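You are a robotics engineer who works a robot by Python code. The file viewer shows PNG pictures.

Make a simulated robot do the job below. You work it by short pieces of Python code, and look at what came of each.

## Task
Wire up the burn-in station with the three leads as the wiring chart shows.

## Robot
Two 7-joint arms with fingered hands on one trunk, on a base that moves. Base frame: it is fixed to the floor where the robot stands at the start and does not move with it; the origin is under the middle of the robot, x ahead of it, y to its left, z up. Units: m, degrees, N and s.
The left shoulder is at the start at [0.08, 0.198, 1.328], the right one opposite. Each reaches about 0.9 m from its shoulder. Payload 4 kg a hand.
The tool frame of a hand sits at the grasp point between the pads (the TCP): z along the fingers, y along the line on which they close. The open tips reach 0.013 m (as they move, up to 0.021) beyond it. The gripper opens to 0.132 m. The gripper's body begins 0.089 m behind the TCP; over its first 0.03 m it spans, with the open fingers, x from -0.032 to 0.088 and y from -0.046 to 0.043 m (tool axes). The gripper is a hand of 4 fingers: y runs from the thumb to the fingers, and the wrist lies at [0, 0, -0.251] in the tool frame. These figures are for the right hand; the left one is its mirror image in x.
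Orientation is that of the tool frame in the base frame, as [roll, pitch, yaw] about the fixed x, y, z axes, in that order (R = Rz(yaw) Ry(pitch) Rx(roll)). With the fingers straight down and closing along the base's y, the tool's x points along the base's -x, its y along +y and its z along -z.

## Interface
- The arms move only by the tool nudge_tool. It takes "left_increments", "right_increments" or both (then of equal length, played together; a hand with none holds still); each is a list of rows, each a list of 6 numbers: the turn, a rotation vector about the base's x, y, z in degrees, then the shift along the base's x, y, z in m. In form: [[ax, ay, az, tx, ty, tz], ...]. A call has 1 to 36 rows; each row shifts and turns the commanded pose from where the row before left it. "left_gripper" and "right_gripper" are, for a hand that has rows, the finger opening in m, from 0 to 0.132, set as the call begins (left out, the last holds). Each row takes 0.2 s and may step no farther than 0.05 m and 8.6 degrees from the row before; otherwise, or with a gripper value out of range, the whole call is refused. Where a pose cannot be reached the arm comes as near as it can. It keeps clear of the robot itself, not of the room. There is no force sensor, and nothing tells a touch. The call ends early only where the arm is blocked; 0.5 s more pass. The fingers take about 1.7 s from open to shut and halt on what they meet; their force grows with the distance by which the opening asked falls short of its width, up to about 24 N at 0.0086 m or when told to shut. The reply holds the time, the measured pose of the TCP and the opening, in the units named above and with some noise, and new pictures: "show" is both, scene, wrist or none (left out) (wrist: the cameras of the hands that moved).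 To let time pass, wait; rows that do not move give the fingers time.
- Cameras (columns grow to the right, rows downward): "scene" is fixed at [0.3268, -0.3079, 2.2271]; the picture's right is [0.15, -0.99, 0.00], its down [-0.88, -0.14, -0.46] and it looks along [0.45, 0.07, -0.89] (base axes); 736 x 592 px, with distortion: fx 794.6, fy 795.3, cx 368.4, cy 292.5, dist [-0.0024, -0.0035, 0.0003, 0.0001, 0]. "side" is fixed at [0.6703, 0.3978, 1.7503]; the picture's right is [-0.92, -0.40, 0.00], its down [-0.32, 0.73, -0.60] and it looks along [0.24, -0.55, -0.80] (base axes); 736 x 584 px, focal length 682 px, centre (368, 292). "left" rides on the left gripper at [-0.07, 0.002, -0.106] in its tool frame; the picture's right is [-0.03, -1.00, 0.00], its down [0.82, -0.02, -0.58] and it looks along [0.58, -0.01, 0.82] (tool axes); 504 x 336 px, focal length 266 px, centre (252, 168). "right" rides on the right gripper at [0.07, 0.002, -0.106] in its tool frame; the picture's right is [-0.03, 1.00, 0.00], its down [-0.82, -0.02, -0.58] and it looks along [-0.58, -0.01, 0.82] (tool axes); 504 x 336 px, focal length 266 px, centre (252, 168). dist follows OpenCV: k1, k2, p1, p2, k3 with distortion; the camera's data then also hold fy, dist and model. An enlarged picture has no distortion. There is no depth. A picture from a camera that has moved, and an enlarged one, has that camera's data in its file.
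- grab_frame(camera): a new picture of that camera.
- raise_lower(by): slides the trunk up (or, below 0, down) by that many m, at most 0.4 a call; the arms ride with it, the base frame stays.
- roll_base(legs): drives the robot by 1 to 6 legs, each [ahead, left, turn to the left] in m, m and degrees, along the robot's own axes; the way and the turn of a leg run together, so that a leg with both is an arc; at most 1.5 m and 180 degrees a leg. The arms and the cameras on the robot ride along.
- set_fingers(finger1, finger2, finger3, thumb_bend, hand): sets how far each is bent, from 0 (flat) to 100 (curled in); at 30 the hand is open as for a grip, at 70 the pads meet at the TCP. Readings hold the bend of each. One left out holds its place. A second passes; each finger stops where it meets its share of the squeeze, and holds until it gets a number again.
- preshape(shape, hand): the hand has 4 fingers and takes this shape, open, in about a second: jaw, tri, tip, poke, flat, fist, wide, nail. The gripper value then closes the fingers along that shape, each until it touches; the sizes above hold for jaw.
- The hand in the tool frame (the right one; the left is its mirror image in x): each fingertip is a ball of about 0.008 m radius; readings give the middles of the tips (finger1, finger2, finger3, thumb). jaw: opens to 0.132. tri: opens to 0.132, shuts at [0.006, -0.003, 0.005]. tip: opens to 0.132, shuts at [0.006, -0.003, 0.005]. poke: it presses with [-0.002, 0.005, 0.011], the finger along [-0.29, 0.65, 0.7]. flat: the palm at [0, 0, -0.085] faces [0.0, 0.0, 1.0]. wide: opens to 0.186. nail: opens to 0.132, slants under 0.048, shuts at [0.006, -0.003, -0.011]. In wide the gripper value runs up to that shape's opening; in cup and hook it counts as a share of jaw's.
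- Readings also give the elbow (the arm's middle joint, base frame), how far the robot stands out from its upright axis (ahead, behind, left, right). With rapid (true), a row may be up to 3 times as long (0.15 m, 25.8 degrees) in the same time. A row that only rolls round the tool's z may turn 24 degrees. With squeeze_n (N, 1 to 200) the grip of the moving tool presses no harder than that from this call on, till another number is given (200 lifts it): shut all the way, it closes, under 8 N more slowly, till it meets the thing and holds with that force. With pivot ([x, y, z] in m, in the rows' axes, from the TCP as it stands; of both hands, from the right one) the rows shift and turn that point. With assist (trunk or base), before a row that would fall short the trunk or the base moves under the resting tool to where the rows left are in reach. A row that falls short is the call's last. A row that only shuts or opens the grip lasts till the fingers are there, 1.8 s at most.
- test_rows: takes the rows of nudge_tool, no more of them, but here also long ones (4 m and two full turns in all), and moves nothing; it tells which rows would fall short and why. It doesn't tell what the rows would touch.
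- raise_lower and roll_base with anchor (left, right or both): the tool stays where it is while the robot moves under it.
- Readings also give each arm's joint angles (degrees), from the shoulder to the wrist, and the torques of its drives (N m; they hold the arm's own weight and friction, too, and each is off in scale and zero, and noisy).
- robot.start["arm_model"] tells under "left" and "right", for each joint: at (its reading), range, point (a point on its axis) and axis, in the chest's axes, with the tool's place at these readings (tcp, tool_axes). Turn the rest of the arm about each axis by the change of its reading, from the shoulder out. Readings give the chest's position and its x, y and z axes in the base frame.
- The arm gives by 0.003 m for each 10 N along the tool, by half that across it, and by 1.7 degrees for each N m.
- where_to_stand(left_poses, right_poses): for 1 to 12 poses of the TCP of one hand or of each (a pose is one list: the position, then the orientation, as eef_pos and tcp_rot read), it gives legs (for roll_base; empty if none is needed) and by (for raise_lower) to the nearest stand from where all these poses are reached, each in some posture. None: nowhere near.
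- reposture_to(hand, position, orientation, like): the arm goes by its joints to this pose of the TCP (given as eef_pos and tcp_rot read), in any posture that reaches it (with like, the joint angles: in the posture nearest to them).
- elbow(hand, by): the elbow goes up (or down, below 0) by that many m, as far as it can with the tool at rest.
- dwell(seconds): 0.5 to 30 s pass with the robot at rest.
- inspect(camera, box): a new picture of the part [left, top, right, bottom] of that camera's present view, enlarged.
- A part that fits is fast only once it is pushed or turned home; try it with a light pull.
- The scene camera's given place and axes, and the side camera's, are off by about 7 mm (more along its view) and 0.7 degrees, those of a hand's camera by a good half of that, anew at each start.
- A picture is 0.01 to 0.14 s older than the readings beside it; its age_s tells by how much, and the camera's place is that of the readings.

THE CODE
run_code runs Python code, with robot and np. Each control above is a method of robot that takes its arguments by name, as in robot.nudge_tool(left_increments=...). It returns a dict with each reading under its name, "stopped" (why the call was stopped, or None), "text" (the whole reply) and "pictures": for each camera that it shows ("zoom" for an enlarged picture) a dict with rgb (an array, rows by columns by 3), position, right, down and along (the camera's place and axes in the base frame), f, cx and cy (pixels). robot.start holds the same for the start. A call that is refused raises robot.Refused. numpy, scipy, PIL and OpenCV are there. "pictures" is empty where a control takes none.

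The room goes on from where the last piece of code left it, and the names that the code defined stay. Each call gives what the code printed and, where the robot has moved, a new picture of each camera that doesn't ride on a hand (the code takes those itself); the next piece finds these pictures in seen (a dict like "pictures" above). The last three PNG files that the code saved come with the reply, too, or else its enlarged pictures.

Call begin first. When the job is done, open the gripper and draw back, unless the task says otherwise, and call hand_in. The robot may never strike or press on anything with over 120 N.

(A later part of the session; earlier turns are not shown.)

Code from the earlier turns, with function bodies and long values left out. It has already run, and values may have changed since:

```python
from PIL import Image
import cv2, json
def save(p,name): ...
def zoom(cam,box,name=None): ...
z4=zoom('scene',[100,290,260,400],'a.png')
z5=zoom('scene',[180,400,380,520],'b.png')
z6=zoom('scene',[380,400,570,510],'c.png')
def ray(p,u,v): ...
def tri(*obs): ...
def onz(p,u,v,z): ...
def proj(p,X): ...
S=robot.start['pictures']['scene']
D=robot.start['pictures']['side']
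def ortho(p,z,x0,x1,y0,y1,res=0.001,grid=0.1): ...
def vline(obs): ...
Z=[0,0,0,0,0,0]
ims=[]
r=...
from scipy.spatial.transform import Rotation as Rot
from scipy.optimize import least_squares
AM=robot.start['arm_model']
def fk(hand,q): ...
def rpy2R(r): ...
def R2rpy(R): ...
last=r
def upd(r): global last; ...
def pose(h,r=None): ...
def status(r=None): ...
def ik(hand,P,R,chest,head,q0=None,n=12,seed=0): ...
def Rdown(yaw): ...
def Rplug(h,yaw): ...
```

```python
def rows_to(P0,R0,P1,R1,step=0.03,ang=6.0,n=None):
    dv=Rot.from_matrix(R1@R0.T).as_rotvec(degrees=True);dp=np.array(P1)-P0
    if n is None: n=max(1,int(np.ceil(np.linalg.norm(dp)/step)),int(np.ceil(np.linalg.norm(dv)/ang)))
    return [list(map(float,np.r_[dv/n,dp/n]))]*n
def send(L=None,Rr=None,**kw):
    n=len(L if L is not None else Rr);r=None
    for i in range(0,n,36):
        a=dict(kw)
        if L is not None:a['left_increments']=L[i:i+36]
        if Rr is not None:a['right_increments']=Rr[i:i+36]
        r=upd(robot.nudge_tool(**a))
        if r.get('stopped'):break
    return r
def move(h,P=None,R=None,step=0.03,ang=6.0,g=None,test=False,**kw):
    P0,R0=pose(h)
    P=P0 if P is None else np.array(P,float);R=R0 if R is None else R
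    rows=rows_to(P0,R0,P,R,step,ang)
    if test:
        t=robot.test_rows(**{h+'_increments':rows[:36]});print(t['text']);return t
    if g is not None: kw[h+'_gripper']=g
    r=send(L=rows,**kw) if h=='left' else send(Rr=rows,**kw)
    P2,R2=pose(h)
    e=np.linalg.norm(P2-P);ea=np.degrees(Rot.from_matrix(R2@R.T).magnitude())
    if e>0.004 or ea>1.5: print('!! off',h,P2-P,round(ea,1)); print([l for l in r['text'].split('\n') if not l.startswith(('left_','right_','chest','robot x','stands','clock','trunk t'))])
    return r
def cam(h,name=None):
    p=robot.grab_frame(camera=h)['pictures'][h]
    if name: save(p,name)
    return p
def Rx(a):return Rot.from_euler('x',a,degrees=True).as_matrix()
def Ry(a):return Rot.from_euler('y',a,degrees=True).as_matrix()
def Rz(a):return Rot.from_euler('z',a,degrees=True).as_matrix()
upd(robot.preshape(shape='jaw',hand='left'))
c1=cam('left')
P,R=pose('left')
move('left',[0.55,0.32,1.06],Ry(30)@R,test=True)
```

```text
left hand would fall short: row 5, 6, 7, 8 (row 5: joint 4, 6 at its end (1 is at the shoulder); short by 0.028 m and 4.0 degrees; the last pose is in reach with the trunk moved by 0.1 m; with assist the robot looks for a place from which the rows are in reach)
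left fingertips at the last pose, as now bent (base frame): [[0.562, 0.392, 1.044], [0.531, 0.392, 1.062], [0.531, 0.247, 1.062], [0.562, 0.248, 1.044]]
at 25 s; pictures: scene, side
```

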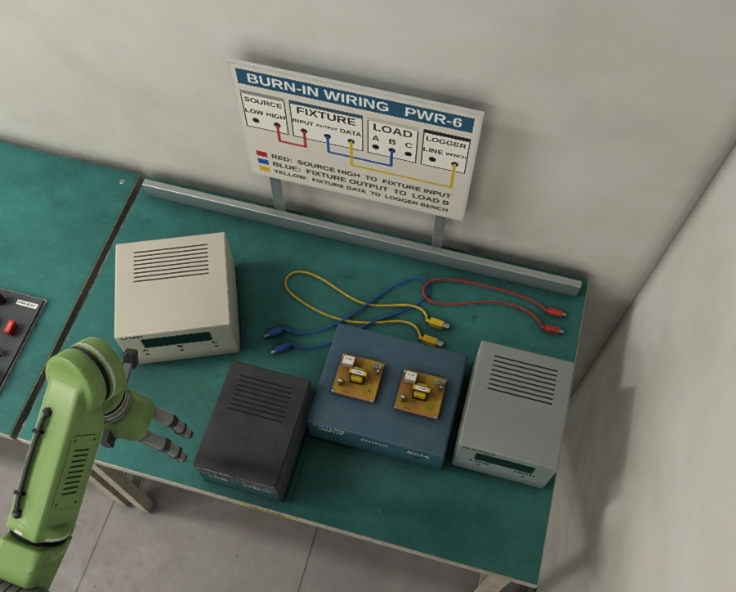

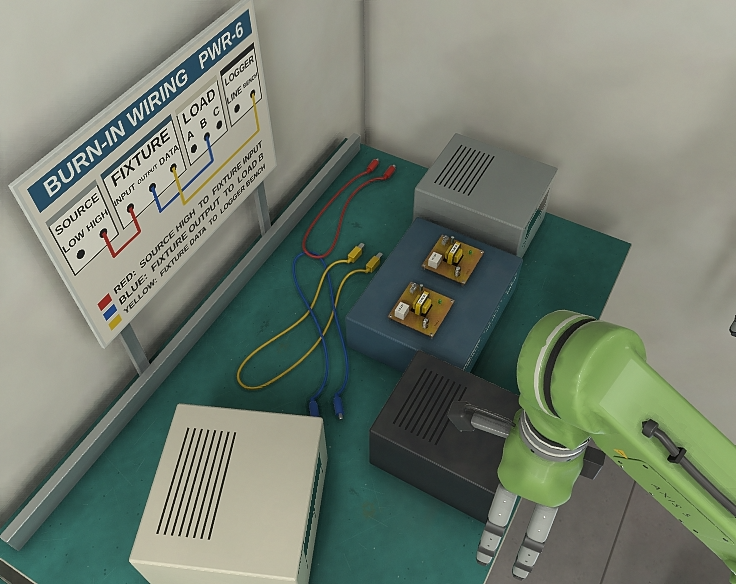

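```python
P,R=pose('left')
move('left',[0.50,0.38,1.03],Rz(30)@R)
c2=cam('left')
im=np.hstack([c1['rgb'],c2['rgb']]);Image.fromarray(cv2.resize(im.astype(np.uint8),None,fx=1.5,fy=1.5,interpolation=cv2.INTER_CUBIC)).save('a.png')
status()
```

```text
left [0.499, 0.3795, 1.0294] [-180.0, 0.1, -149.9] w 0.1316 q [23.5, -3.1, 83.0, 35.0, 115.6, 153.1, -147.9] elb [0.2288, 0.2607, 1.1858]
right [0.3978, -0.349, 0.9885] [-180.0, -0.1, 180.0] w 0.132 q [25.6, -31.9, 82.9, 67.1, 105.6, 164.1, -10.0] elb [0.1364, -0.2267, 1.128]
base [-0.004, 0.0016, -0.1] chest [0.0023, 0.001, 1.3467] out [0.586, 0.275, 0.464, 0.431] t 27.6
at 28 s; pictures: scene, side, a.png
```

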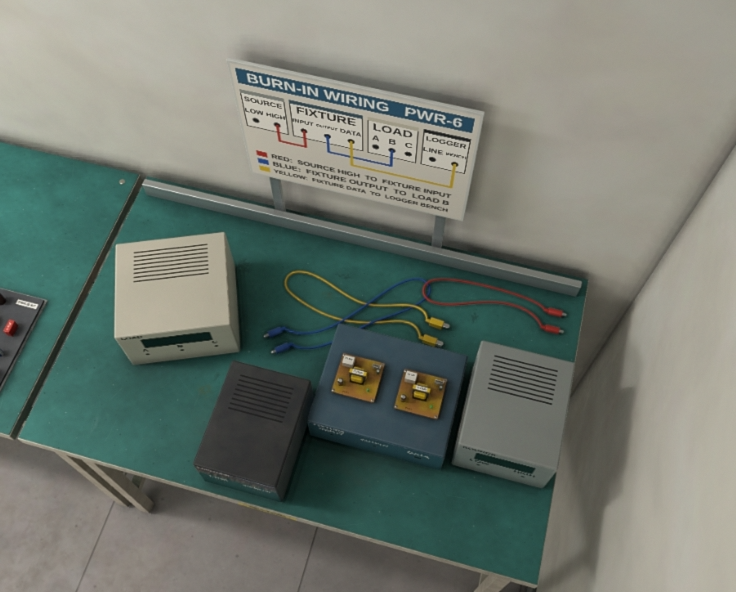

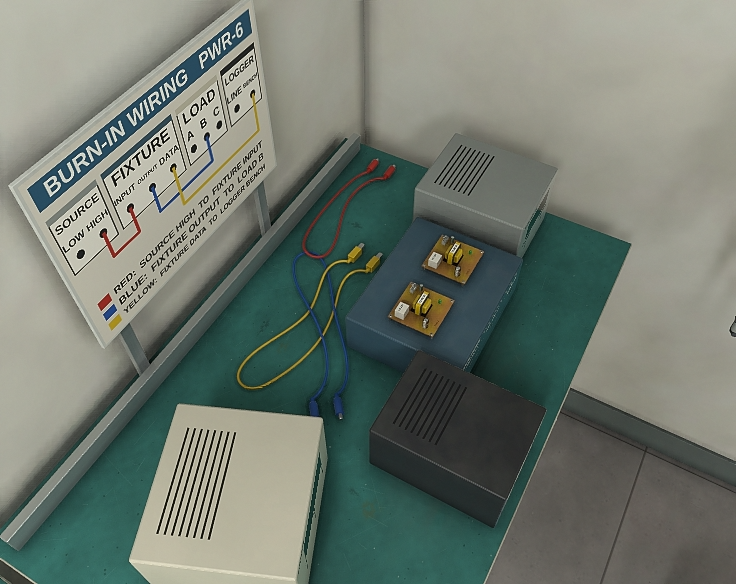

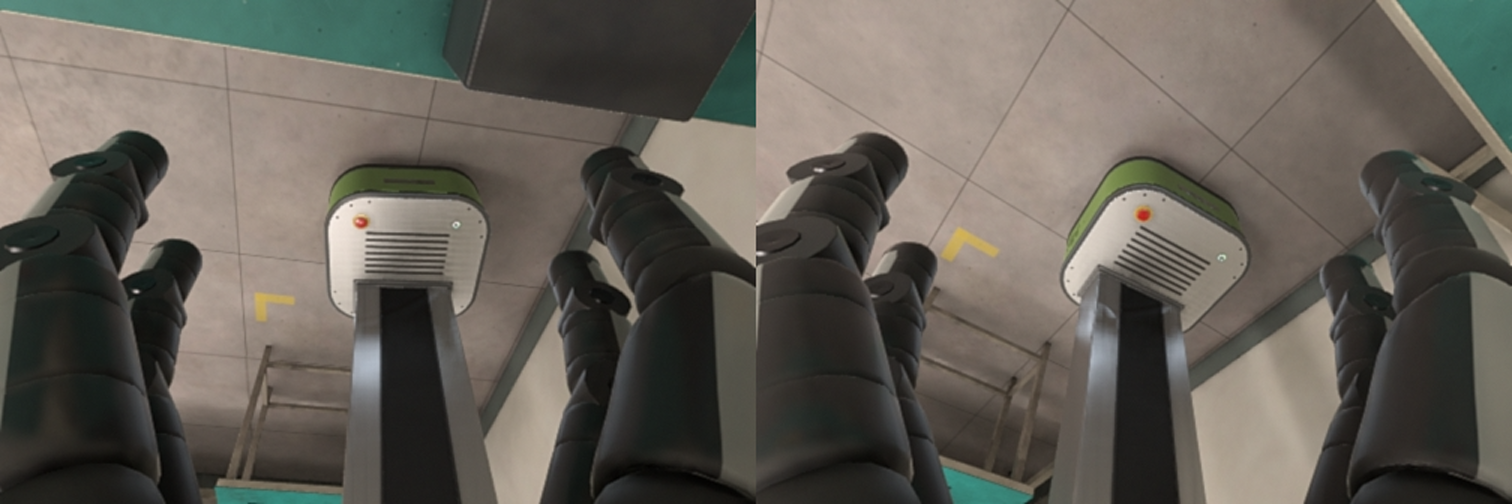

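```python
k=1/1.5
print('estop',tri((c1,361*k,221*k),(c2,(1143-756)*k,214*k)))
print('col FL',tri((c1,355*k,281*k),(c2,(1099-756)*k,266*k)))
print('col FR',tri((c1,452*k,284*k),(c2,(1184-756)*k,309*k)))
print('led',tri((c1,456*k,225*k),(c2,(1222-756)*k,258*k)))
S2=seen['scene'];D2=seen['side']
print('right wall foot',onz(D2,565,412,0),onz(D2,736,480,0),onz(c1,480*k,415*k,0),onz(c1,625*k,120*k,0))
P,R=pose('right')
move('right',[0.47,-0.33,0.90],Ry(-30)@R,test=True)
```

```text
estop (array([0.1398, 0.1324, 0.2471]), [0.0025, 0.0025])
col FL (array([-0.0623,  0.15  ,  0.2541]), [0.0011, 0.0011])
col FR (array([-0.0614, -0.1383,  0.2635]), [0.0039, 0.0039])
led (array([ 0.139 , -0.1232,  0.2542]), [0.0023, 0.0023])
right wall foot [ 0.5129 -0.6445  0.    ] [ 0.048 -0.628  0.   ] [-1.1319 -0.4639  0.    ] [ 0.3576 -0.6254  0.    ]
every row is in reach
right fingertips at the last pose, as now bent (base frame): [[0.456, -0.256, 0.885], [0.487, -0.256, 0.903], [0.487, -0.404, 0.903], [0.456, -0.404, 0.885]]
at 28 s; pictures: scene, side
```

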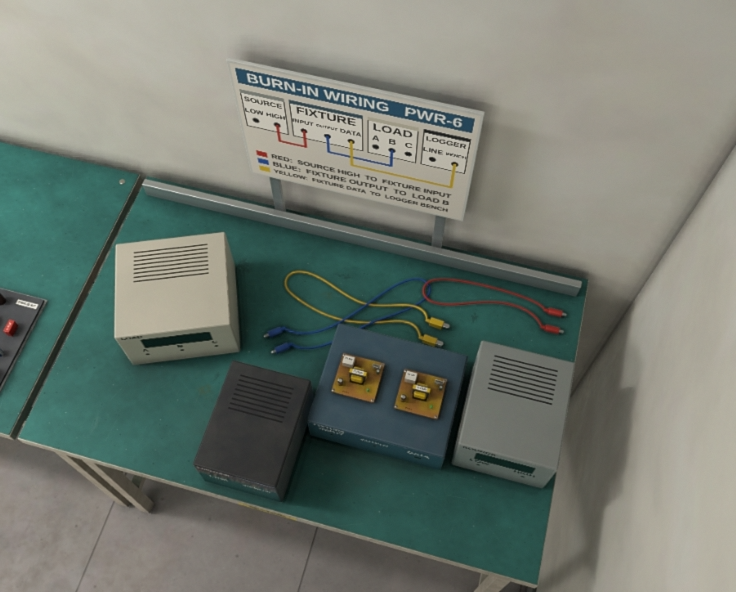

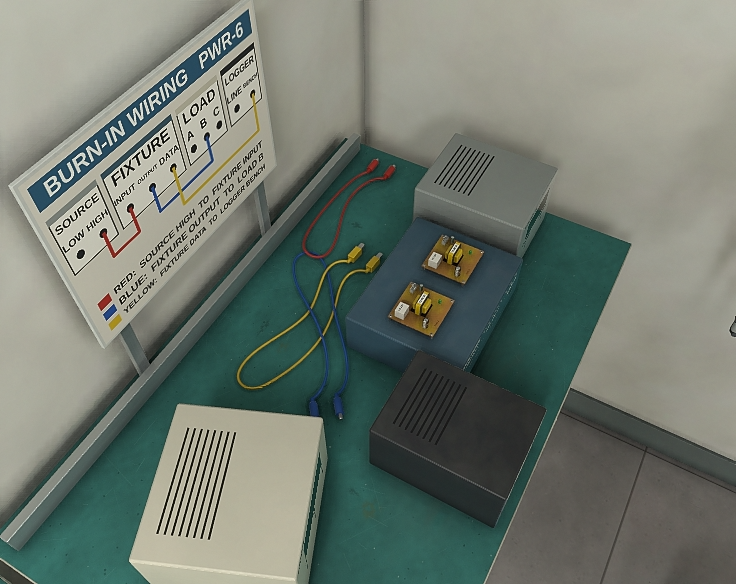

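```python
P,R=pose('right')
move('right',[0.47,-0.33,0.90],Ry(-30)@R)
c3=cam('right');save(c3,'a.png')
move('right',[0.45,-0.22,0.74],Ry(-40)@R,test=True)
status()
```

```text
right hand would fall short: row 3, 4, 5, 7 (row 3: joint 3, 5 at its end (1 is at the shoulder); short by 0.03 m and 2.0 degrees; another posture of the arm reaches the last pose; with assist the robot looks for a place from which the rows are in reach)
right fingertips at the last pose, as now bent (base frame): [[0.442, -0.146, 0.722], [0.469, -0.146, 0.745], [0.469, -0.294, 0.746], [0.441, -0.294, 0.722]]
left [0.4993, 0.3792, 1.0298] [-179.9, 0.1, -149.9] w 0.1316 q [23.5, -2.8, 82.9, 34.8, 115.6, 153.1, -147.9] elb [0.2318, 0.2623, 1.1873]
right [0.4666, -0.3296, 0.9009] [179.9, 29.9, -179.8] w 0.132 q [27.2, -18.9, 24.8, 108.6, 160.0, 105.7, 31.8] elb [0.0788, -0.1962, 1.0262]
base [-0.004, 0.0016, -0.1] chest [0.0012, -0.0009, 1.3483] out [0.586, 0.275, 0.464, 0.413] t 29.9
at 30 s; pictures: scene, side, a.png
```

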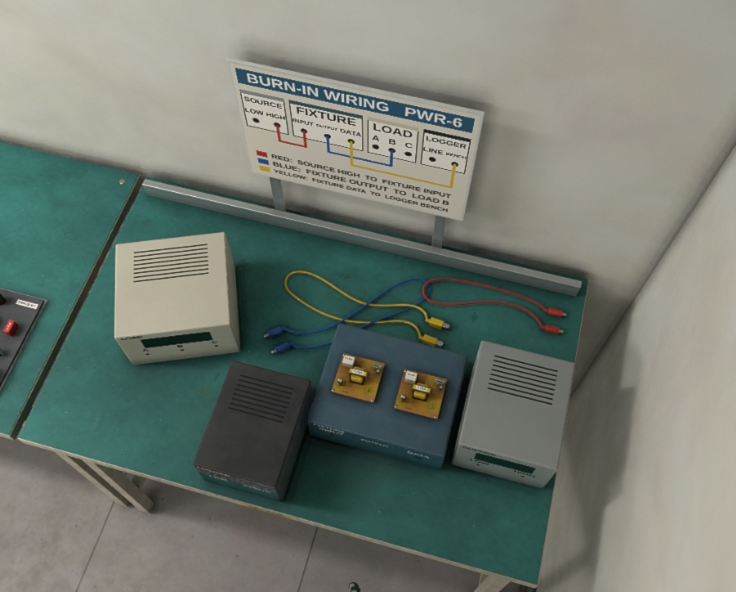

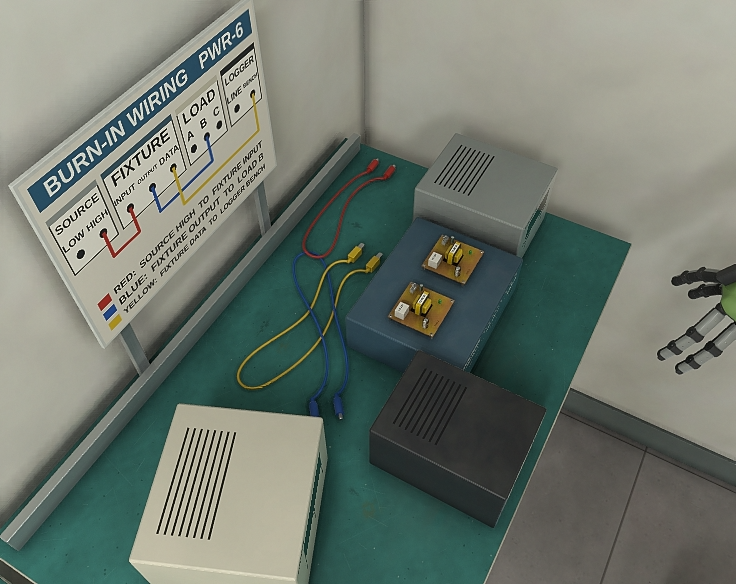

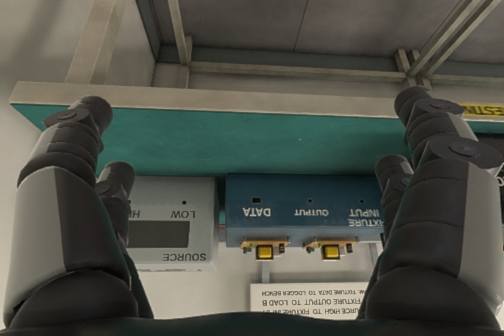

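```python
def zoomat(camname,u,v,w,name=None):
    W,H={'scene':(736,592),'side':(736,584)}.get(camname,(504,336))
    h=w*H/W
    l=min(max(u-w/2,0),W-w);t=min(max(v-h/2,0),H-h)
    return zoom(camname,[int(round(l)),int(round(t)),int(round(l+w)),int(round(t+h))],name)
def zoomP(camname,X,w,name=None):
    p=cam(camname);u,v=proj(p,X)
    return zoomat(camname,u,v,w,name)
def sheet(ps,name,cols=2,scale=1):
    ims=[np.asarray(p['rgb'] if isinstance(p,dict) else p).astype(np.uint8) for p in ps]
    H=max(i.shape[0] for i in ims);W=max(i.shape[1] for i in ims)
    rows=(len(ims)+cols-1)//cols;o=np.zeros((rows*H,cols*W,3),np.uint8)
    for k,i in enumerate(ims):o[(k//cols)*H:(k//cols)*H+i.shape[0],(k%cols)*W:(k%cols)*W+i.shape[1]]=i
    if scale!=1:o=cv2.resize(o,None,fx=scale,fy=scale,interpolation=cv2.INTER_CUBIC if scale>1 else cv2.INTER_AREA)
    Image.fromarray(o).save(name)
s1=[zoomat('right',u,203,84) for u in (185,257,310,362)]
sheet(s1,'a.png')
print([ (p['rgb'].shape,p['f']) for p in s1])
```

```text
[((336, 504, 3), 1592.9), ((336, 504, 3), 1592.9), ((336, 504, 3), 1592.9), ((336, 504, 3), 1592.9)]
at 30 s; pictures: a.png
```

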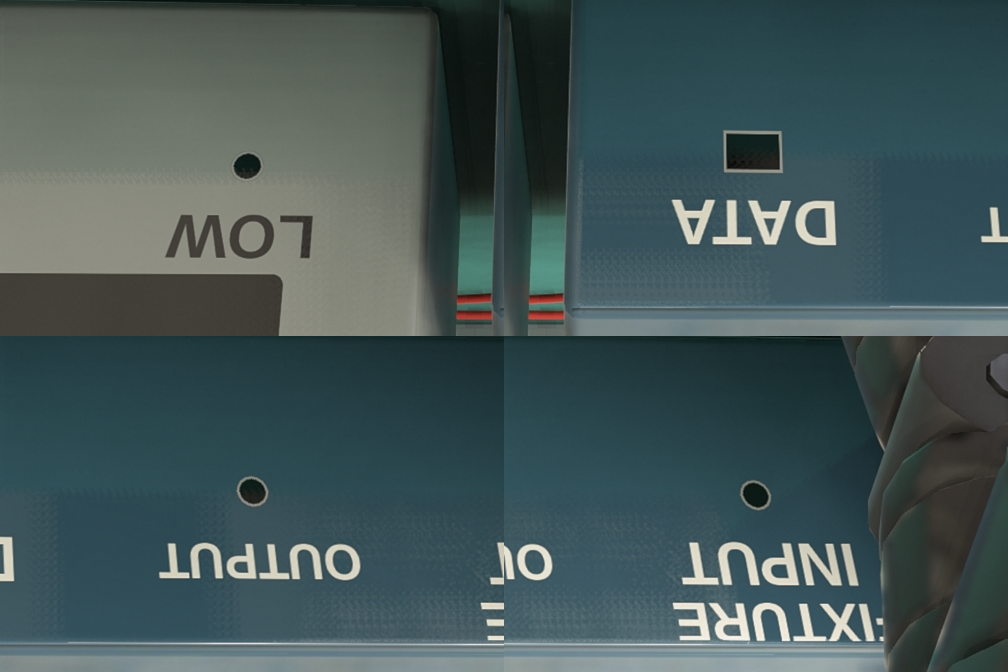

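```python
move('right',[0.45,-0.27,1.04],Rplug('right',0))
move('left',[0.45,0.27,1.04],Rplug('left',-75),ang=8)
move('left',[0.45,0.27,1.04],Rplug('left',0),ang=8)
status()
ps=[cam('right') for i in range(8)]
print(np.array([np.r_[p['position'],p['along'],p['right']] for p in ps]).std(0))
rs=[robot.dwell(seconds=0.5) for i in range(6)]
print(np.array([np.r_[r['right_eef_pos'],r['right_tcp_rot'][1],r['robot x, y, heading'],r['chest position']] for r in rs]))
print(robot.grab_frame(camera='right').keys())
```

```text
!! off right [ 0.0031 -0.0015 -0.0069] 0.9
['right hand out of reach, approached as far as the arm can: row 6 (row 6: joint 3, 6 at its end (1 is at the shoulder); short by 0.005 m and 1.0 degrees)', "right joints allow a turn about the tool's z of: [160.0, -170.0]"]
!! off left [ 0.0019  0.0012 -0.0018] 56.1
['left hand out of reach, approached as far as the arm can: row 3 (row 3: joint 3, 6 at its end (1 is at the shoulder); short by 0.003 m and 4.0 degrees)', "left joints allow a turn about the tool's z of: [120.0, -220.0]"]
left [0.4519, 0.2712, 1.0382] [-179.6, 0.1, -56.1] w 0.1316 q [11.1, -27.5, 94.5, 51.6, 104.6, 165.0, -52.6] elb [0.1663, 0.214, 1.1755]
right [0.4524, -0.2726, 1.0326] [-179.9, 0.9, 179.7] w 0.132 q [11.5, -27.3, 91.2, 55.3, 104.9, 165.0, 3.6] elb [0.1705, -0.2163, 1.1687]
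base [-0.004, 0.0016, -0.1] chest [0.002, -0.0001, 1.357] out [0.536, 0.275, 0.354, 0.355] t 35.5
[0. 0. 0. 0. 0. 0. 0. 0. 0.]
[[ 0.4524 -0.2726  1.0326  0.9    -0.004   0.0016 -0.1     0.0019 -0.0001  1.357 ]
 [ 0.4523 -0.2726  1.0326  0.9    -0.004   0.0016 -0.1     0.0019 -0.0001  1.357 ]
 [ 0.4524 -0.2726  1.0326  0.9    -0.004   0.0016 -0.1     0.0019 -0.0001  1.357 ]
 [ 0.4524 -0.2726  1.0326  0.9    -0.004   0.0016 -0.1     0.0019 -0.0001  1.357 ]
 [ 0.4524 -0.2726  1.0326  0.9    -0.004   0.0016 -0.1     0.0019 -0.0001  1.357 ]
 [ 0.4524 -0.2726  1.0326  0.9    -0.004   0.0016 -0.1     0.0019 -0.0001  1.357 ]]
dict_keys(['stopped', 'text', 'taken', 'pictures'])
at 39 s; pictures: scene, side
```

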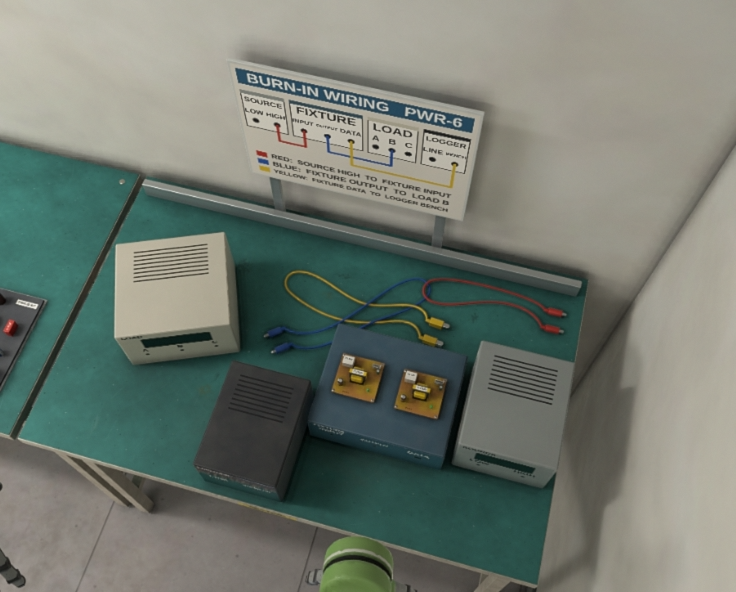

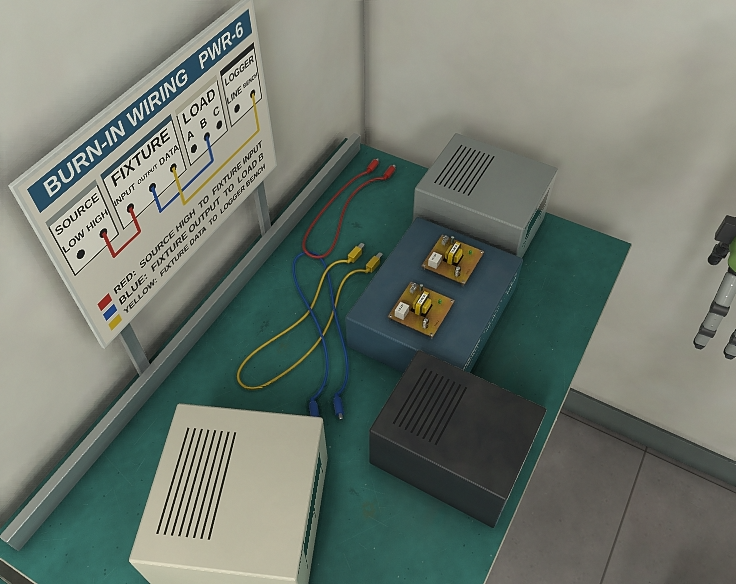

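```python
def feas(h,P,R,chest=np.zeros(3),head=0,q0=None,n=4):
    return ik(h,P,R,np.array(chest,float),head,q0=q0,n=n)
q0=np.array([0,-10,60,60,110,150,0.])
print('dz \\ r', np.round(np.arange(0.20,0.68,0.04),2))
for dz in np.arange(-0.15,-0.75,-0.05):
    s=''
    for rr in np.arange(0.20,0.68,0.04):
        o=feas('right',[0.0765+rr,-0.197,dz],Rplug('right',0),q0=q0,n=2)
        s+='  #  ' if o else '  .  '
    print('%.2f'%dz,s)
```

```text
dz \ r [0.2  0.24 0.28 0.32 0.36 0.4  0.44 0.48 0.52 0.56 0.6  0.64]
-0.15   .    .    .    .    .    .    .    .    .    #    #    #  
-0.20   .    .    .    .    .    .    .    #    #    #    #    #  
-0.25   .    .    .    .    .    .    .    #    #    #    #    #  
-0.30   .    .    .    .    .    .    #    #    #    #    #    #  
-0.35   .    #    #    #    #    #    #    #    #    #    #    #  
-0.40   #    #    #    #    #    #    #    #    #    #    #    .  
-0.45   #    #    #    #    #    #    #    #    #    #    #    .  
-0.50   #    #    #    #    #    #    #    #    #    #    .    .  
-0.55   #    #    #    #    #    #    #    #    #    #    .    .  
-0.60   #    #    #    #    #    #    #    #    #    .    .    .  
-0.65   #    #    #    #    #    #    #    #    .    .    .    .  
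-0.70   #    #    #    #    #    #    #    .    .    .    .    .
at 39 s; pictures: none, as the robot has not moved
```

```python
def move2(PL=None,RL=None,PR=None,RR=None,step=0.03,ang=6.0,test=False,**kw):
    a,A=pose('left');b,B=pose('right')
    PL=a if PL is None else np.array(PL,float);RL=A if RL is None else RL
    PR=b if PR is None else np.array(PR,float);RR=B if RR is None else RR
    n=max(len(rows_to(a,A,PL,RL,step,ang)),len(rows_to(b,B,PR,RR,step,ang)))
    L=rows_to(a,A,PL,RL,n=n);Rr=rows_to(b,B,PR,RR,n=n)
    if test:
        t=robot.test_rows(left_increments=L[:36],right_increments=Rr[:36]);print(t['text']);return t
    r=send(L=L,Rr=Rr,**kw)
    for h,P,R in(('left',PL,RL),('right',PR,RR)):
        P2,R2=pose(h);e=np.linalg.norm(P2-P);ea=np.degrees(Rot.from_matrix(R2@R.T).magnitude())
        if e>0.004 or ea>1.5: print('!! off',h,P2-P,round(ea,1)); print([l for l in r['text'].split('\n') if not l.startswith(('left_','right_','chest','robot x','stands','clock','trunk t'))])
    return r
def base_to(x,y,hd,**kw):
    bx,by,bh=last['robot x, y, heading']
    d=Rz(-bh)@np.array([x-bx,y-by,0])
    legs=[]
    if np.linalg.norm(d)>0.004: legs.append([float(d[0]),float(d[1]),0.])
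    if abs(hd-bh)>0.5: legs.append([0.,0.,float(hd-bh)])
    r=upd(robot.roll_base(legs=legs,**kw));print('base',r['robot x, y, heading'],[l for l in r['text'].split('\n') if not l.startswith(('left_','right_','chest','robot x','stands','clock','trunk t'))])
    return r
move2([0.47,0.2,1.0],Rplug('left',0),[0.47,-0.2,1.0],Rplug('right',0))
base_to(0.22,-0.12,-6.5)
status()
```

```text
base [0.2184, -0.1219, -6.4] []
left [0.7078, 0.027, 1.0009] [179.8, 0.0, -6.6] w 0.1316 q [0.3, -20.1, 77.3, 61.3, 104.7, 165.1, 14.0] elb [0.4233, 0.0559, 1.138]
right [0.6651, -0.3704, 1.0006] [-179.7, 0.3, 173.9] w 0.132 q [0.1, -21.3, 79.6, 59.1, 109.0, 160.1, 18.9] elb [0.3769, -0.3365, 1.1428]
base [0.2184, -0.1219, -6.4] chest [0.2194, -0.1212, 1.3564] out [0.526, 0.275, 0.284, 0.282] t 43.7
at 44 s; pictures: scene, side
```

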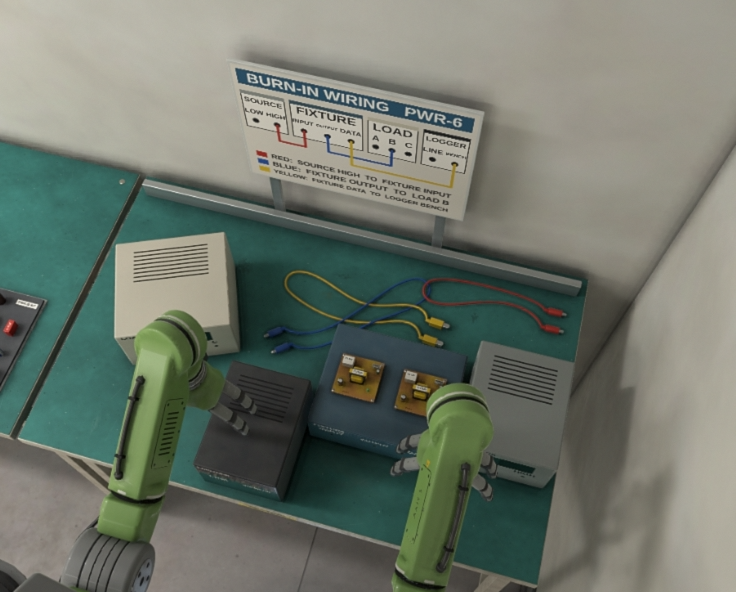

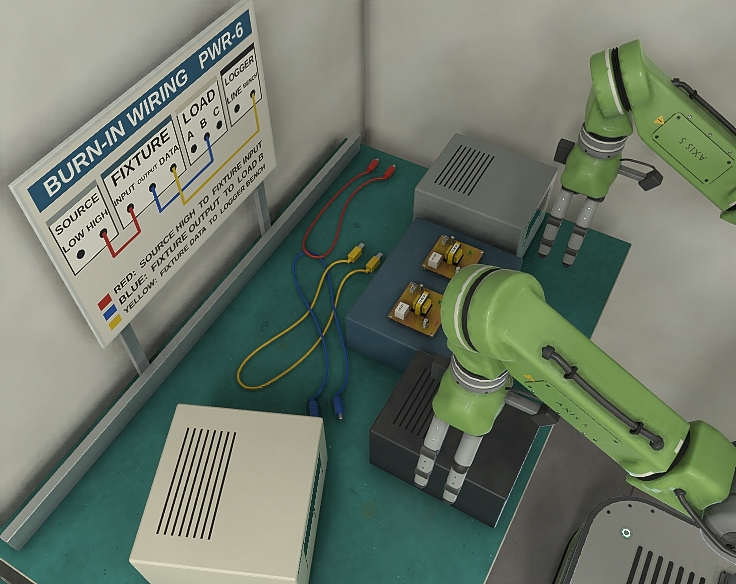

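```python
SK={}
for n,o in {'DATA':[(s1[1],248,151),(z6,146,305)],'OUTPUT':[(s1[2],252,155),(z5,715,243)],'INPUT':[(s1[3],251,159),(z5,558,201)],'LOW':[(s1[0],247,166),(z6,380,332)]}.items():
    x,e=tri(*o);SK[n]=x;print(n,x,e)
SK['HIGH']=onz(z6,552,378,SK['LOW'][2])+SK['LOW']-onz(z6,380,332,SK['LOW'][2]);print(SK['HIGH'])
move('right',[0.62,-0.38,0.88],Rplug('right',-6.5))
p=cam('right')
def mark(p,pts,scale=2):
    im=cv2.resize(np.asarray(p['rgb']).astype(np.uint8),None,fx=scale,fy=scale,interpolation=cv2.INTER_CUBIC)
    for n,X in pts.items():
        u,v=proj(p,X)*scale
        if abs(u)<5000 and abs(v)<5000:
            cv2.drawMarker(im,(int(u),int(v)),(255,0,255),cv2.MARKER_CROSS,10,1);cv2.putText(im,str(n),(int(u)+6,int(v)-6),0,0.4,(255,0,255),1)
    return im
Image.fromarray(mark(p,SK)).save('a.png')
status()
```

```text
DATA [ 0.7224 -0.3313  0.8389] [0.0037, 0.0037]
OUTPUT [ 0.7308 -0.2521  0.839 ] [0.0036, 0.0036]
INPUT [ 0.7391 -0.1732  0.8391] [0.0036, 0.0036]
LOW [ 0.7276 -0.4381  0.8386] [0.0042, 0.0042]
[ 0.7185 -0.5171  0.8386]
left [0.7094, 0.0249, 1.0009] [179.9, 0.1, -6.6] w 0.1316 q [0.3, -20.0, 77.2, 61.2, 104.7, 165.1, 14.0] elb [0.423, 0.0556, 1.1403]
right [0.6204, -0.3809, 0.8789] [179.8, -0.1, 173.6] w 0.132 q [3.0, -22.6, 50.1, 80.9, 127.2, 138.8, 34.3] elb [0.3208, -0.3332, 1.0714]
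base [0.2184, -0.1219, -6.4] chest [0.2209, -0.1215, 1.3583] out [0.525, 0.275, 0.283, 0.298] t 45.1
at 45 s; pictures: scene, side, a.png
```

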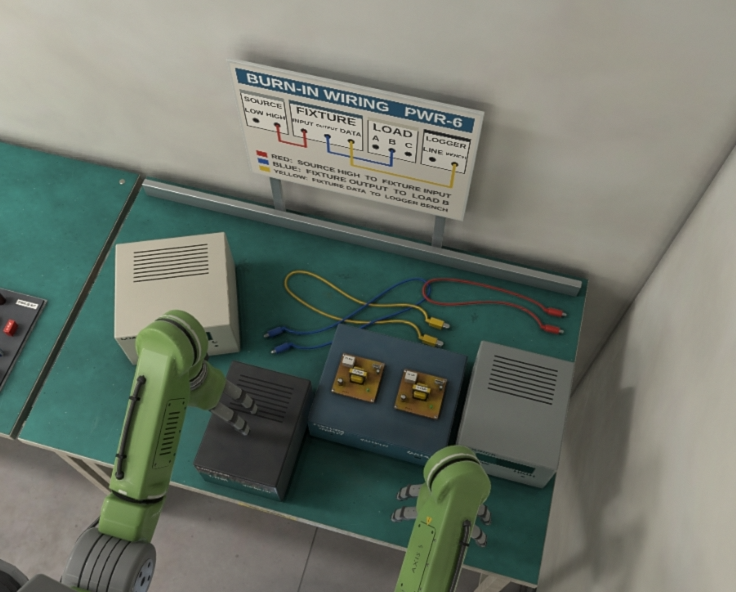

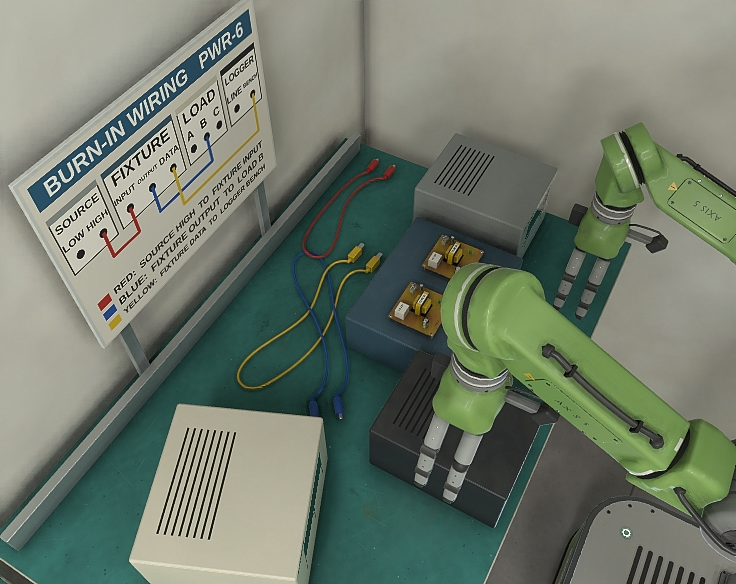

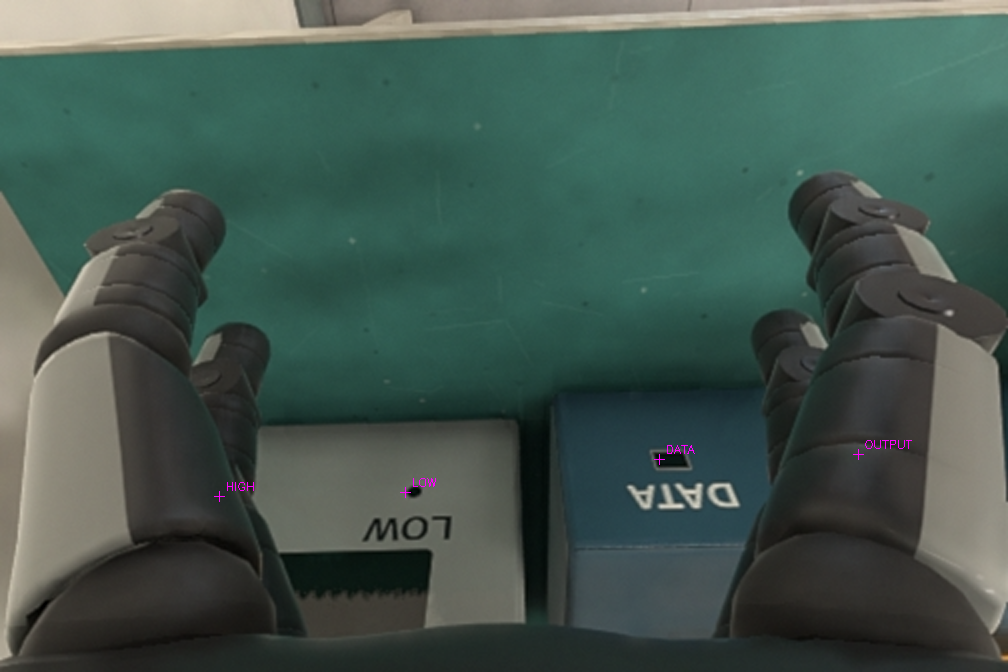

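```python
YAW={'DATA':-6,'OUTPUT':-6,'INPUT':-6,'LOW':-5.5,'HIGH':-5.5,'BENCH':-6,'LINE':-6,'A':17,'B':17,'C':17}
def rect(p,X,a,b,ha,hb,res):
    # picture of the plane through X; columns along a, rows along b
    ia=np.arange(-ha,ha+1e-9,res);ib=np.arange(-hb,hb+1e-9,res)
    P=np.array(X)+ia[None,:,None]*a+ib[:,None,None]*b-p['position']
    zz=P@p['along'];u=p['cx']+p['f']*(P@p['right'])/zz;v=p['cy']+p.get('fy',p['f'])*(P@p['down'])/zz
    return cv2.remap(np.asarray(p['rgb']).astype(np.uint8),(u-0.5).astype(np.float32),(v-0.5).astype(np.float32),cv2.INTER_CUBIC,borderMode=cv2.BORDER_REPLICATE)
def face_axes(n):
    y=np.radians(YAW[n]);return np.array([np.sin(y),-np.cos(y),0]),np.array([0,0,-1.])
def find_sock(p,n,X=None,half=0.016):
    X=SK[n] if X is None else X
    a,b=face_axes(n);res=0.0001
    im=rect(p,X,a,b,half,half,res);g=np.log(cv2.GaussianBlur(im.astype(np.float32).mean(2),(0,0),1.0)+10)
    yy,xx=np.mgrid[-80:81,-80:81]*0.1
    d=np.maximum(np.abs(xx)-6.6,np.abs(yy)-5.0) if n in('DATA','BENCH','LINE') else np.hypot(xx,yy)-3.2
    T=np.exp(-((d-0.35)/0.25)**2);T2=np.exp(-((d+0.45)/0.35)**2);T=T/T.sum()-T2/T2.sum()
    sc=cv2.matchTemplate(g,T.astype(np.float32),cv2.TM_CCORR)
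    j,i=np.unravel_index(sc.argmax(),sc.shape)
    Y=X+a*((i+80)*res-half)+b*((j+80)*res-half)
    v=im.copy();cv2.drawMarker(v,(i+80,j+80),(255,0,255),cv2.MARKER_CROSS,14,1);cv2.putText(v,'%s %.2f'%(n,sc.max()),(4,16),0,0.6,(255,255,0),2)
    return proj(p,Y),float(sc.max()),v
OBS={'left':[],'right':[]}
def collect(h,names,ulim=(140,372),vlim=(15,300)):
    p=cam(h);P,R=pose(h);out=[]
    for n in names:
        u,v=proj(p,SK[n])
        if ulim[0]<u<ulim[1] and vlim[0]<v<vlim[1]:
            z=zoomat(h,u,v,84);uv,sc,vis=find_sock(z,n)
            o,d=ray(z,*uv);dc=np.array([d@z['right'],d@z['down']])/(d@z['along'])
            OBS[h].append(dict(n=n,P=P,R=R,dc=dc,sc=sc,view=len(VIEWS),vis=vis));out.append(vis)
    VIEWS.append(dict(h=h,P=P,R=R,p=p,base=last['robot x, y, heading']))
    return out
VIEWS=[]
for n in SK: SK[n]=SK[n]+np.array([0,0.005,0])
names=['HIGH','LOW','DATA','OUTPUT','INPUT']
vis=collect('right',names)
plan=[([0.62,-0.47,0.88],-6.5,0,0),([0.66,-0.49,0.86],-6.5,0,0),([0.63,-0.43,0.90],-35,0,0),([0.62,-0.46,0.90],25,0,0),([0.64,-0.40,0.88],-6.5,-25,0),([0.65,-0.30,0.88],-6.5,0,20),([0.65,-0.29,0.95],-6.5,0,0),([0.66,-0.30,0.86],-6.5,0,0)]
for P,yw,pit,rol in plan:
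    move('right',P,Rx(rol)@Ry(pit)@Rplug('right',yw))
    vis+=collect('right',names)
sheet(vis,'a.png',cols=6,scale=0.6)
```

```text
at 59 s; pictures: scene, side, a.png
```

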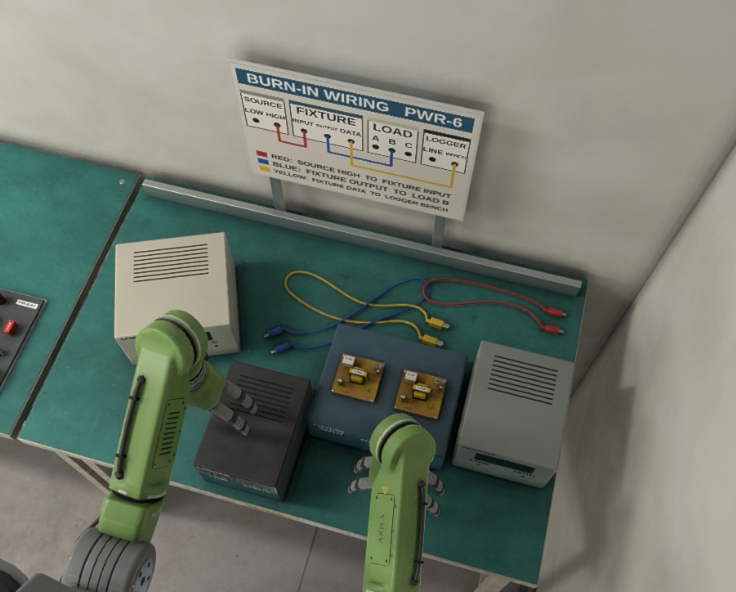

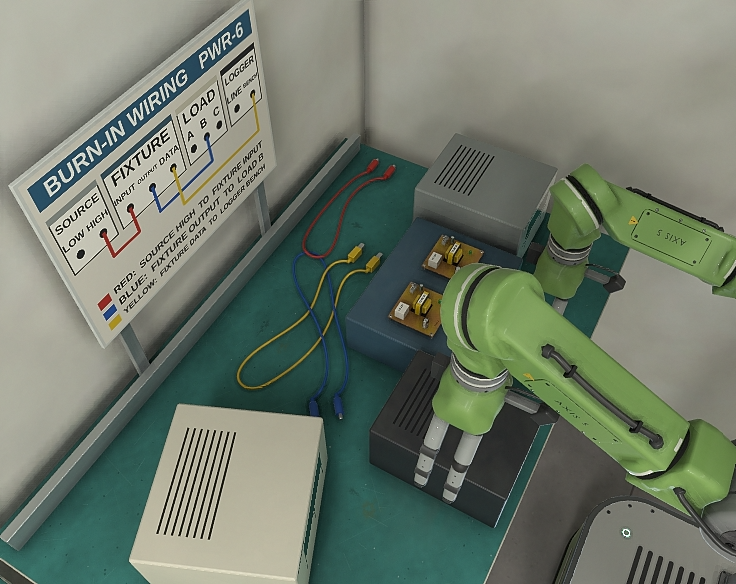

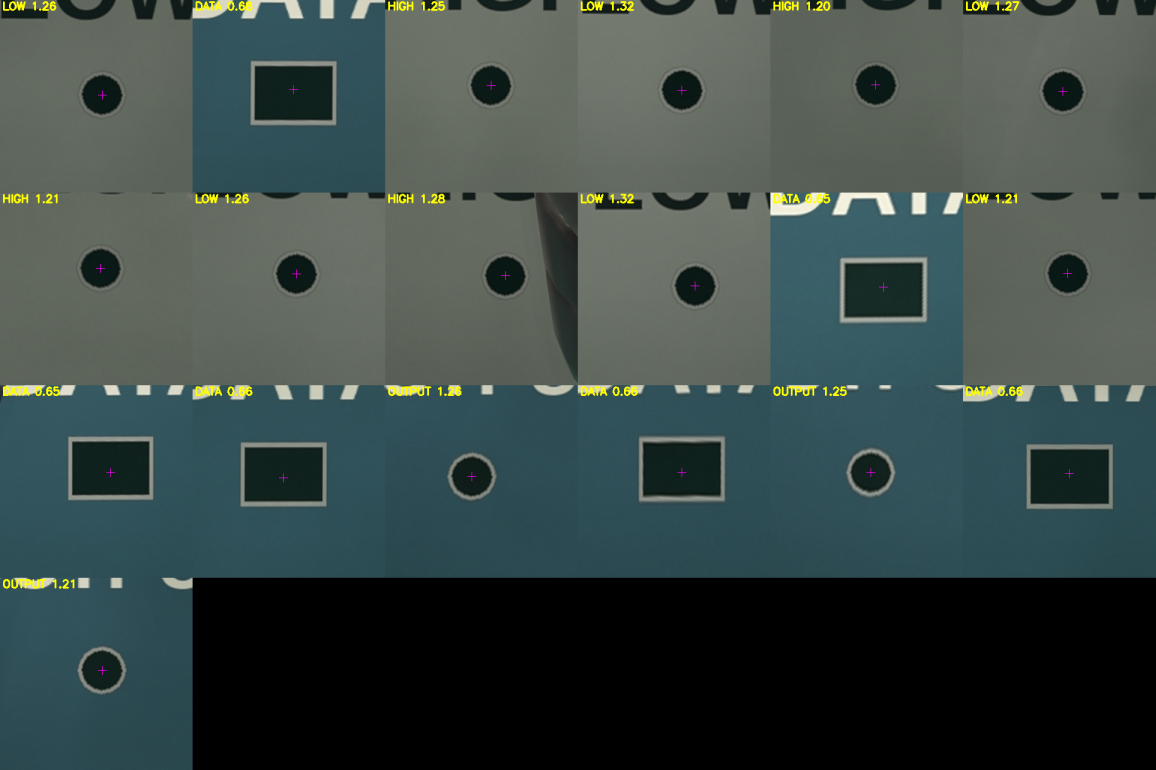

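```python
def find_sock(p,n,X=None,half=0.016):
    X=SK[n] if X is None else X
    a,b=face_axes(n);res=0.0001
    im=rect(p,X,a,b,half,half,res);g=np.log(cv2.GaussianBlur(im.astype(np.float32).mean(2),(0,0),1.0)+10)
    yy,xx=np.mgrid[-80:81,-80:81]*0.1
    d=np.maximum(np.abs(xx)-6.5,np.abs(yy)-4.5) if n in('DATA','BENCH','LINE') else np.hypot(xx,yy)-3.25
    T=np.exp(-((d-0.35)/0.25)**2);T2=np.exp(-((d+0.45)/0.35)**2);T=T/T.sum()-T2/T2.sum()
    sc=cv2.matchTemplate(g,T.astype(np.float32),cv2.TM_CCORR)
    j,i=np.unravel_index(sc.argmax(),sc.shape)
    Y=X+a*((i+80)*res-half)+b*((j+80)*res-half)
    v=im.copy();cv2.drawMarker(v,(i+80,j+80),(255,0,255),cv2.MARKER_CROSS,14,1);cv2.putText(v,'%s %.2f'%(n,sc.max()),(4,16),0,0.6,(255,255,0),2)
    return proj(p,Y),float(sc.max()),v
OBS['right']=[o for o in OBS['right'] if o['n']!='DATA']
vis=collect('right',names)
plan=[([0.63,-0.25,0.90],0,0,15),([0.63,-0.27,0.93],25,0,0),([0.62,-0.26,0.90],-35,0,0),([0.64,-0.33,0.87],-6.5,-25,0),([0.64,-0.45,0.87],-6.5,0,-15),([0.63,-0.36,0.95],-6.5,8,0),([0.60,-0.38,0.92],-6.5,0,0)]
for P,yw,pit,rol in plan:
    move('right',P,Rx(rol)@Ry(pit)@Rplug('right',yw))
    vis+=collect('right',names)
sheet(vis,'a.png',cols=8,scale=0.45)
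NOM={}
for h in('left','right'):
    p=cam(h);P,R=pose(h)
    C=np.stack([p['right'],p['down'],p['along']],1);U,_,Vt=np.linalg.svd(C);C=U@Vt
    NOM[h]=(R.T@(p['position']-P),R.T@C);print(h,NOM[h])
CAL={h:NOM[h] for h in NOM}
def fit(h,minsc=0.8):
    ob=[o for o in OBS[h] if o['sc']>minsc];ns=sorted({o['n'] for o in ob});t0,C0=NOM[h]
    vs=sorted({o['view'] for o in ob})
    def unpack(x): return t0+x[:3],C0@Rot.from_rotvec(x[3:6]).as_matrix(),{n:x[6+3*i:9+3*i] for i,n in enumerate(ns)},x[6+3*len(ns):].reshape(-1,6)
    def f(x):
        t,C,X,dv=unpack(x);res=[]
        for o in ob:
            k=vs.index(o['view']);R=Rot.from_rotvec(dv[k,3:]).as_matrix()@o['R']
            c=(R@C).T@(X[o['n']]-o['P']-dv[k,:3]-R@t)
            res+=list((c[:2]-o['dc']*c[2])/0.0001)
        return np.r_[res,x[:3]/0.004,x[3:6]/0.008,(dv[:,:3]/0.0005).ravel(),(dv[:,3:]/0.002).ravel(),np.concatenate([(X[n]-SK[n])/0.02 for n in ns])]
    s=least_squares(f,np.r_[np.zeros(6),np.concatenate([SK[n] for n in ns]),np.zeros(6*len(vs))],x_scale=0.001)
    t,C,X,dv=unpack(s.x);sd=np.sqrt(np.diag(np.linalg.inv(s.jac.T@s.jac)))
    print('t',t,'dt',s.x[:3],'sd',sd[:3],'rot',np.degrees(s.x[3:6]),np.degrees(sd[3:6]),'cost',2*s.cost,'dof',2*len(ob)-3*len(ns))
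    for i,n in enumerate(ns):print(n,X[n],sd[6+3*i:9+3*i])
    print('view rms',dv[:,:3].std(0),np.degrees(dv[:,3:].std(0)))
    return t,C,X
t,C,X=fit('right')
```

```text
left (array([-0.0694, -0.0003, -0.1058]), array([[-0.0254,  0.815 ,  0.579 ],
       [-0.9997, -0.021 , -0.0142],
       [ 0.0007, -0.5791,  0.8152]]))
right (array([ 0.0708,  0.0012, -0.1061]), array([[-0.0244, -0.8174, -0.5755],
       [ 0.9997, -0.0191, -0.0152],
       [ 0.0014, -0.5757,  0.8177]]))
t [ 0.0663  0.0021 -0.1102] dt [-0.0045  0.001  -0.0041] sd [0.0007 0.0007 0.0008] rot [-0.3329 -0.3633  0.4509] [0.1453 0.1487 0.1007] cost 54.960712006435905 dof 53
DATA [ 0.7263 -0.3292  0.8451] [0.0005 0.0006 0.0008]
HIGH [ 0.7228 -0.516   0.8444] [0.0007 0.0006 0.001 ]
INPUT [ 0.7422 -0.1717  0.8467] [0.0019 0.0013 0.0019]
LOW [ 0.7312 -0.4365  0.8445] [0.0005 0.0006 0.0008]
OUTPUT [ 0.7346 -0.2501  0.8456] [0.0006 0.0006 0.0009]
view rms [0.0004 0.0003 0.0004] [0.0402 0.0502 0.0496]
at 70 s; pictures: scene, side, a.png
```

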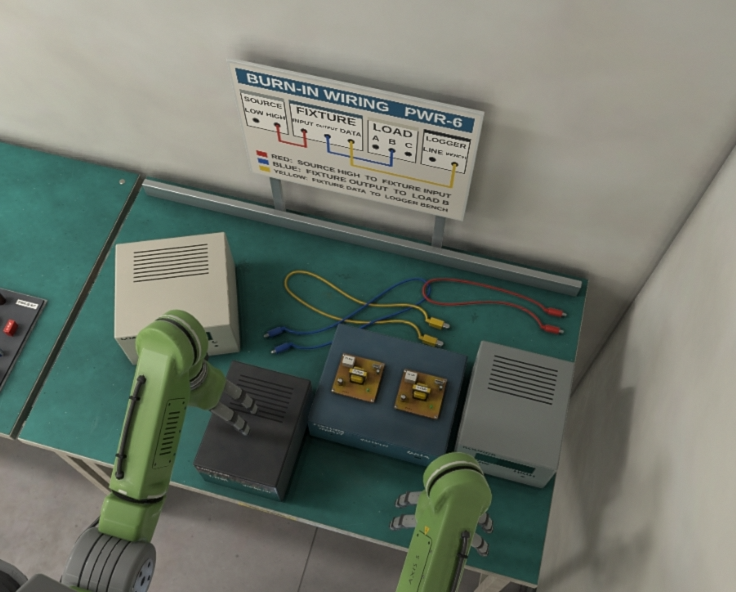

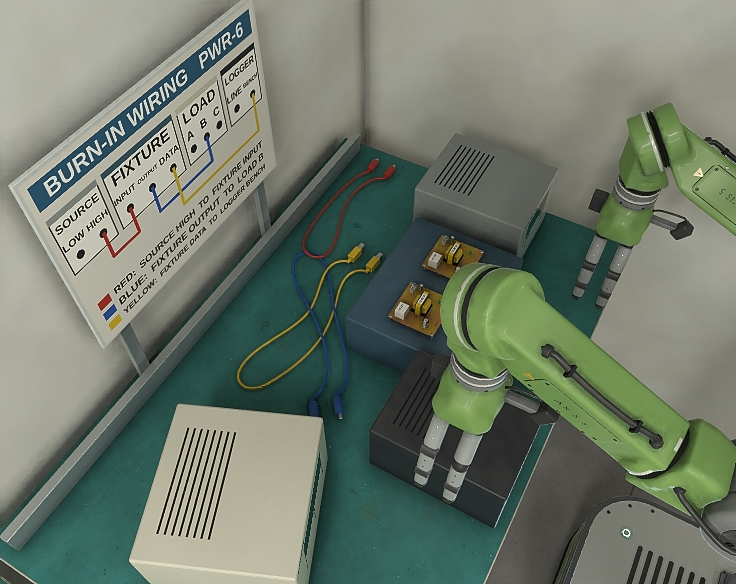

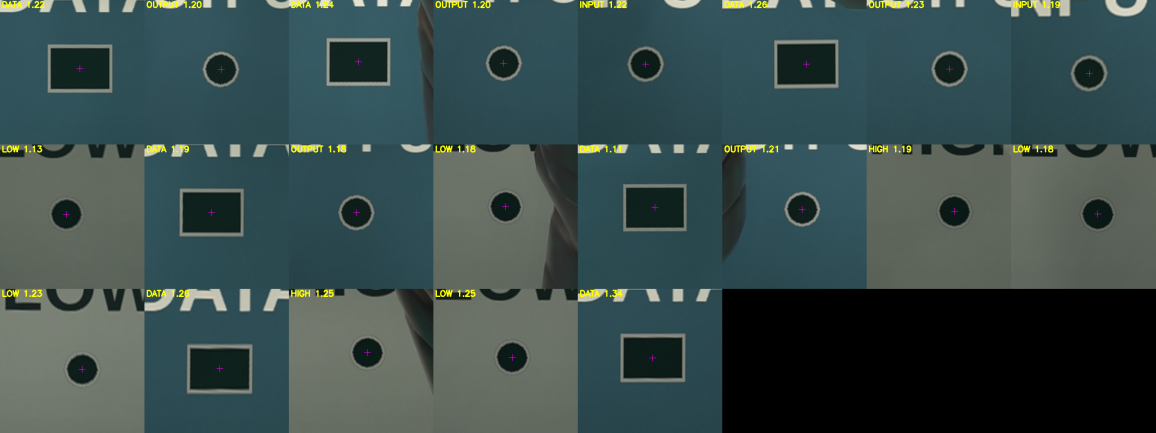

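```python
CAL['right']=(t,C);SK.update(X)
def fixcam(p,h):
    if h not in CAL or p.get('fixed'): return p
    t0,C0=NOM[h];t,C=CAL[h]
    Cg=np.stack([p['right'],p['down'],p['along']],1);U,_,Vt=np.linalg.svd(Cg);R=(U@Vt)@C0.T
    P=p['position']-R@t0;q=dict(p);Cn=R@C
    q.update(position=P+R@t,right=Cn[:,0],down=Cn[:,1],along=Cn[:,2],fixed=True,P=P,R=R);return q
def cam(h,name=None):
    p=fixcam(robot.grab_frame(camera=h)['pictures'][h],h)
    if name: save(p,name)
    return p
def zoom(camname,box,name=None):
    p=fixcam(robot.inspect(camera=camname,box=box)['pictures']['zoom'],camname)
    if name: save(p,name)
    return p
off=SK['INPUT']-onz(z5,558,201,0.8455);print(off,SK['OUTPUT']-onz(z5,715,243,0.8455),SK['DATA']-onz(z6,146,305,0.8455));off[2]=0
for n,(p,u,v) in dict(LINE=(z5,148,371),BENCH=(z5,286,410),A=(z4,219,336),B=(z4,377,317),C=(z4,535,298)).items():
    SK[n]=onz(p,u,v,0.845)+off;print(n,SK[n])
move('right',[0.58,-0.48,0.98],Rplug('right',-6.5))
move('left',[0.72,0.15,0.98],Rplug('left',10))
move('left',[0.76,0.14,0.93],Rplug('left',17))
p=cam('left');Image.fromarray(mark(p,SK)).save('a.png')
status()
```

```text
[0.0036 0.0054 0.0012] [0.0049 0.0057 0.0001] [ 0.0058  0.0056 -0.0004]
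LINE [0.6307 0.006  0.845 ]
BENCH [ 0.6227 -0.0627  0.845 ]
A [0.8428 0.198  0.845 ]
B [0.861  0.1363 0.845 ]
C [0.8792 0.0743 0.845 ]
left [0.7596, 0.1399, 0.9329] [-179.8, 0.1, 17.2] w 0.1316 q [15.7, 0.6, 46.1, 65.9, 119.7, 147.9, 37.6] elb [0.4658, 0.0883, 1.1021]
right [0.5789, -0.4804, 0.9775] [180.0, 0.1, 173.2] w 0.132 q [21.1, -36.5, 82.6, 69.1, 115.0, 154.0, 4.5] elb [0.3192, -0.3498, 1.1347]
base [0.2184, -0.1219, -6.3] chest [0.221, -0.1215, 1.3577] out [0.567, 0.275, 0.405, 0.401] t 74.5
at 75 s; pictures: scene, side, a.png
```

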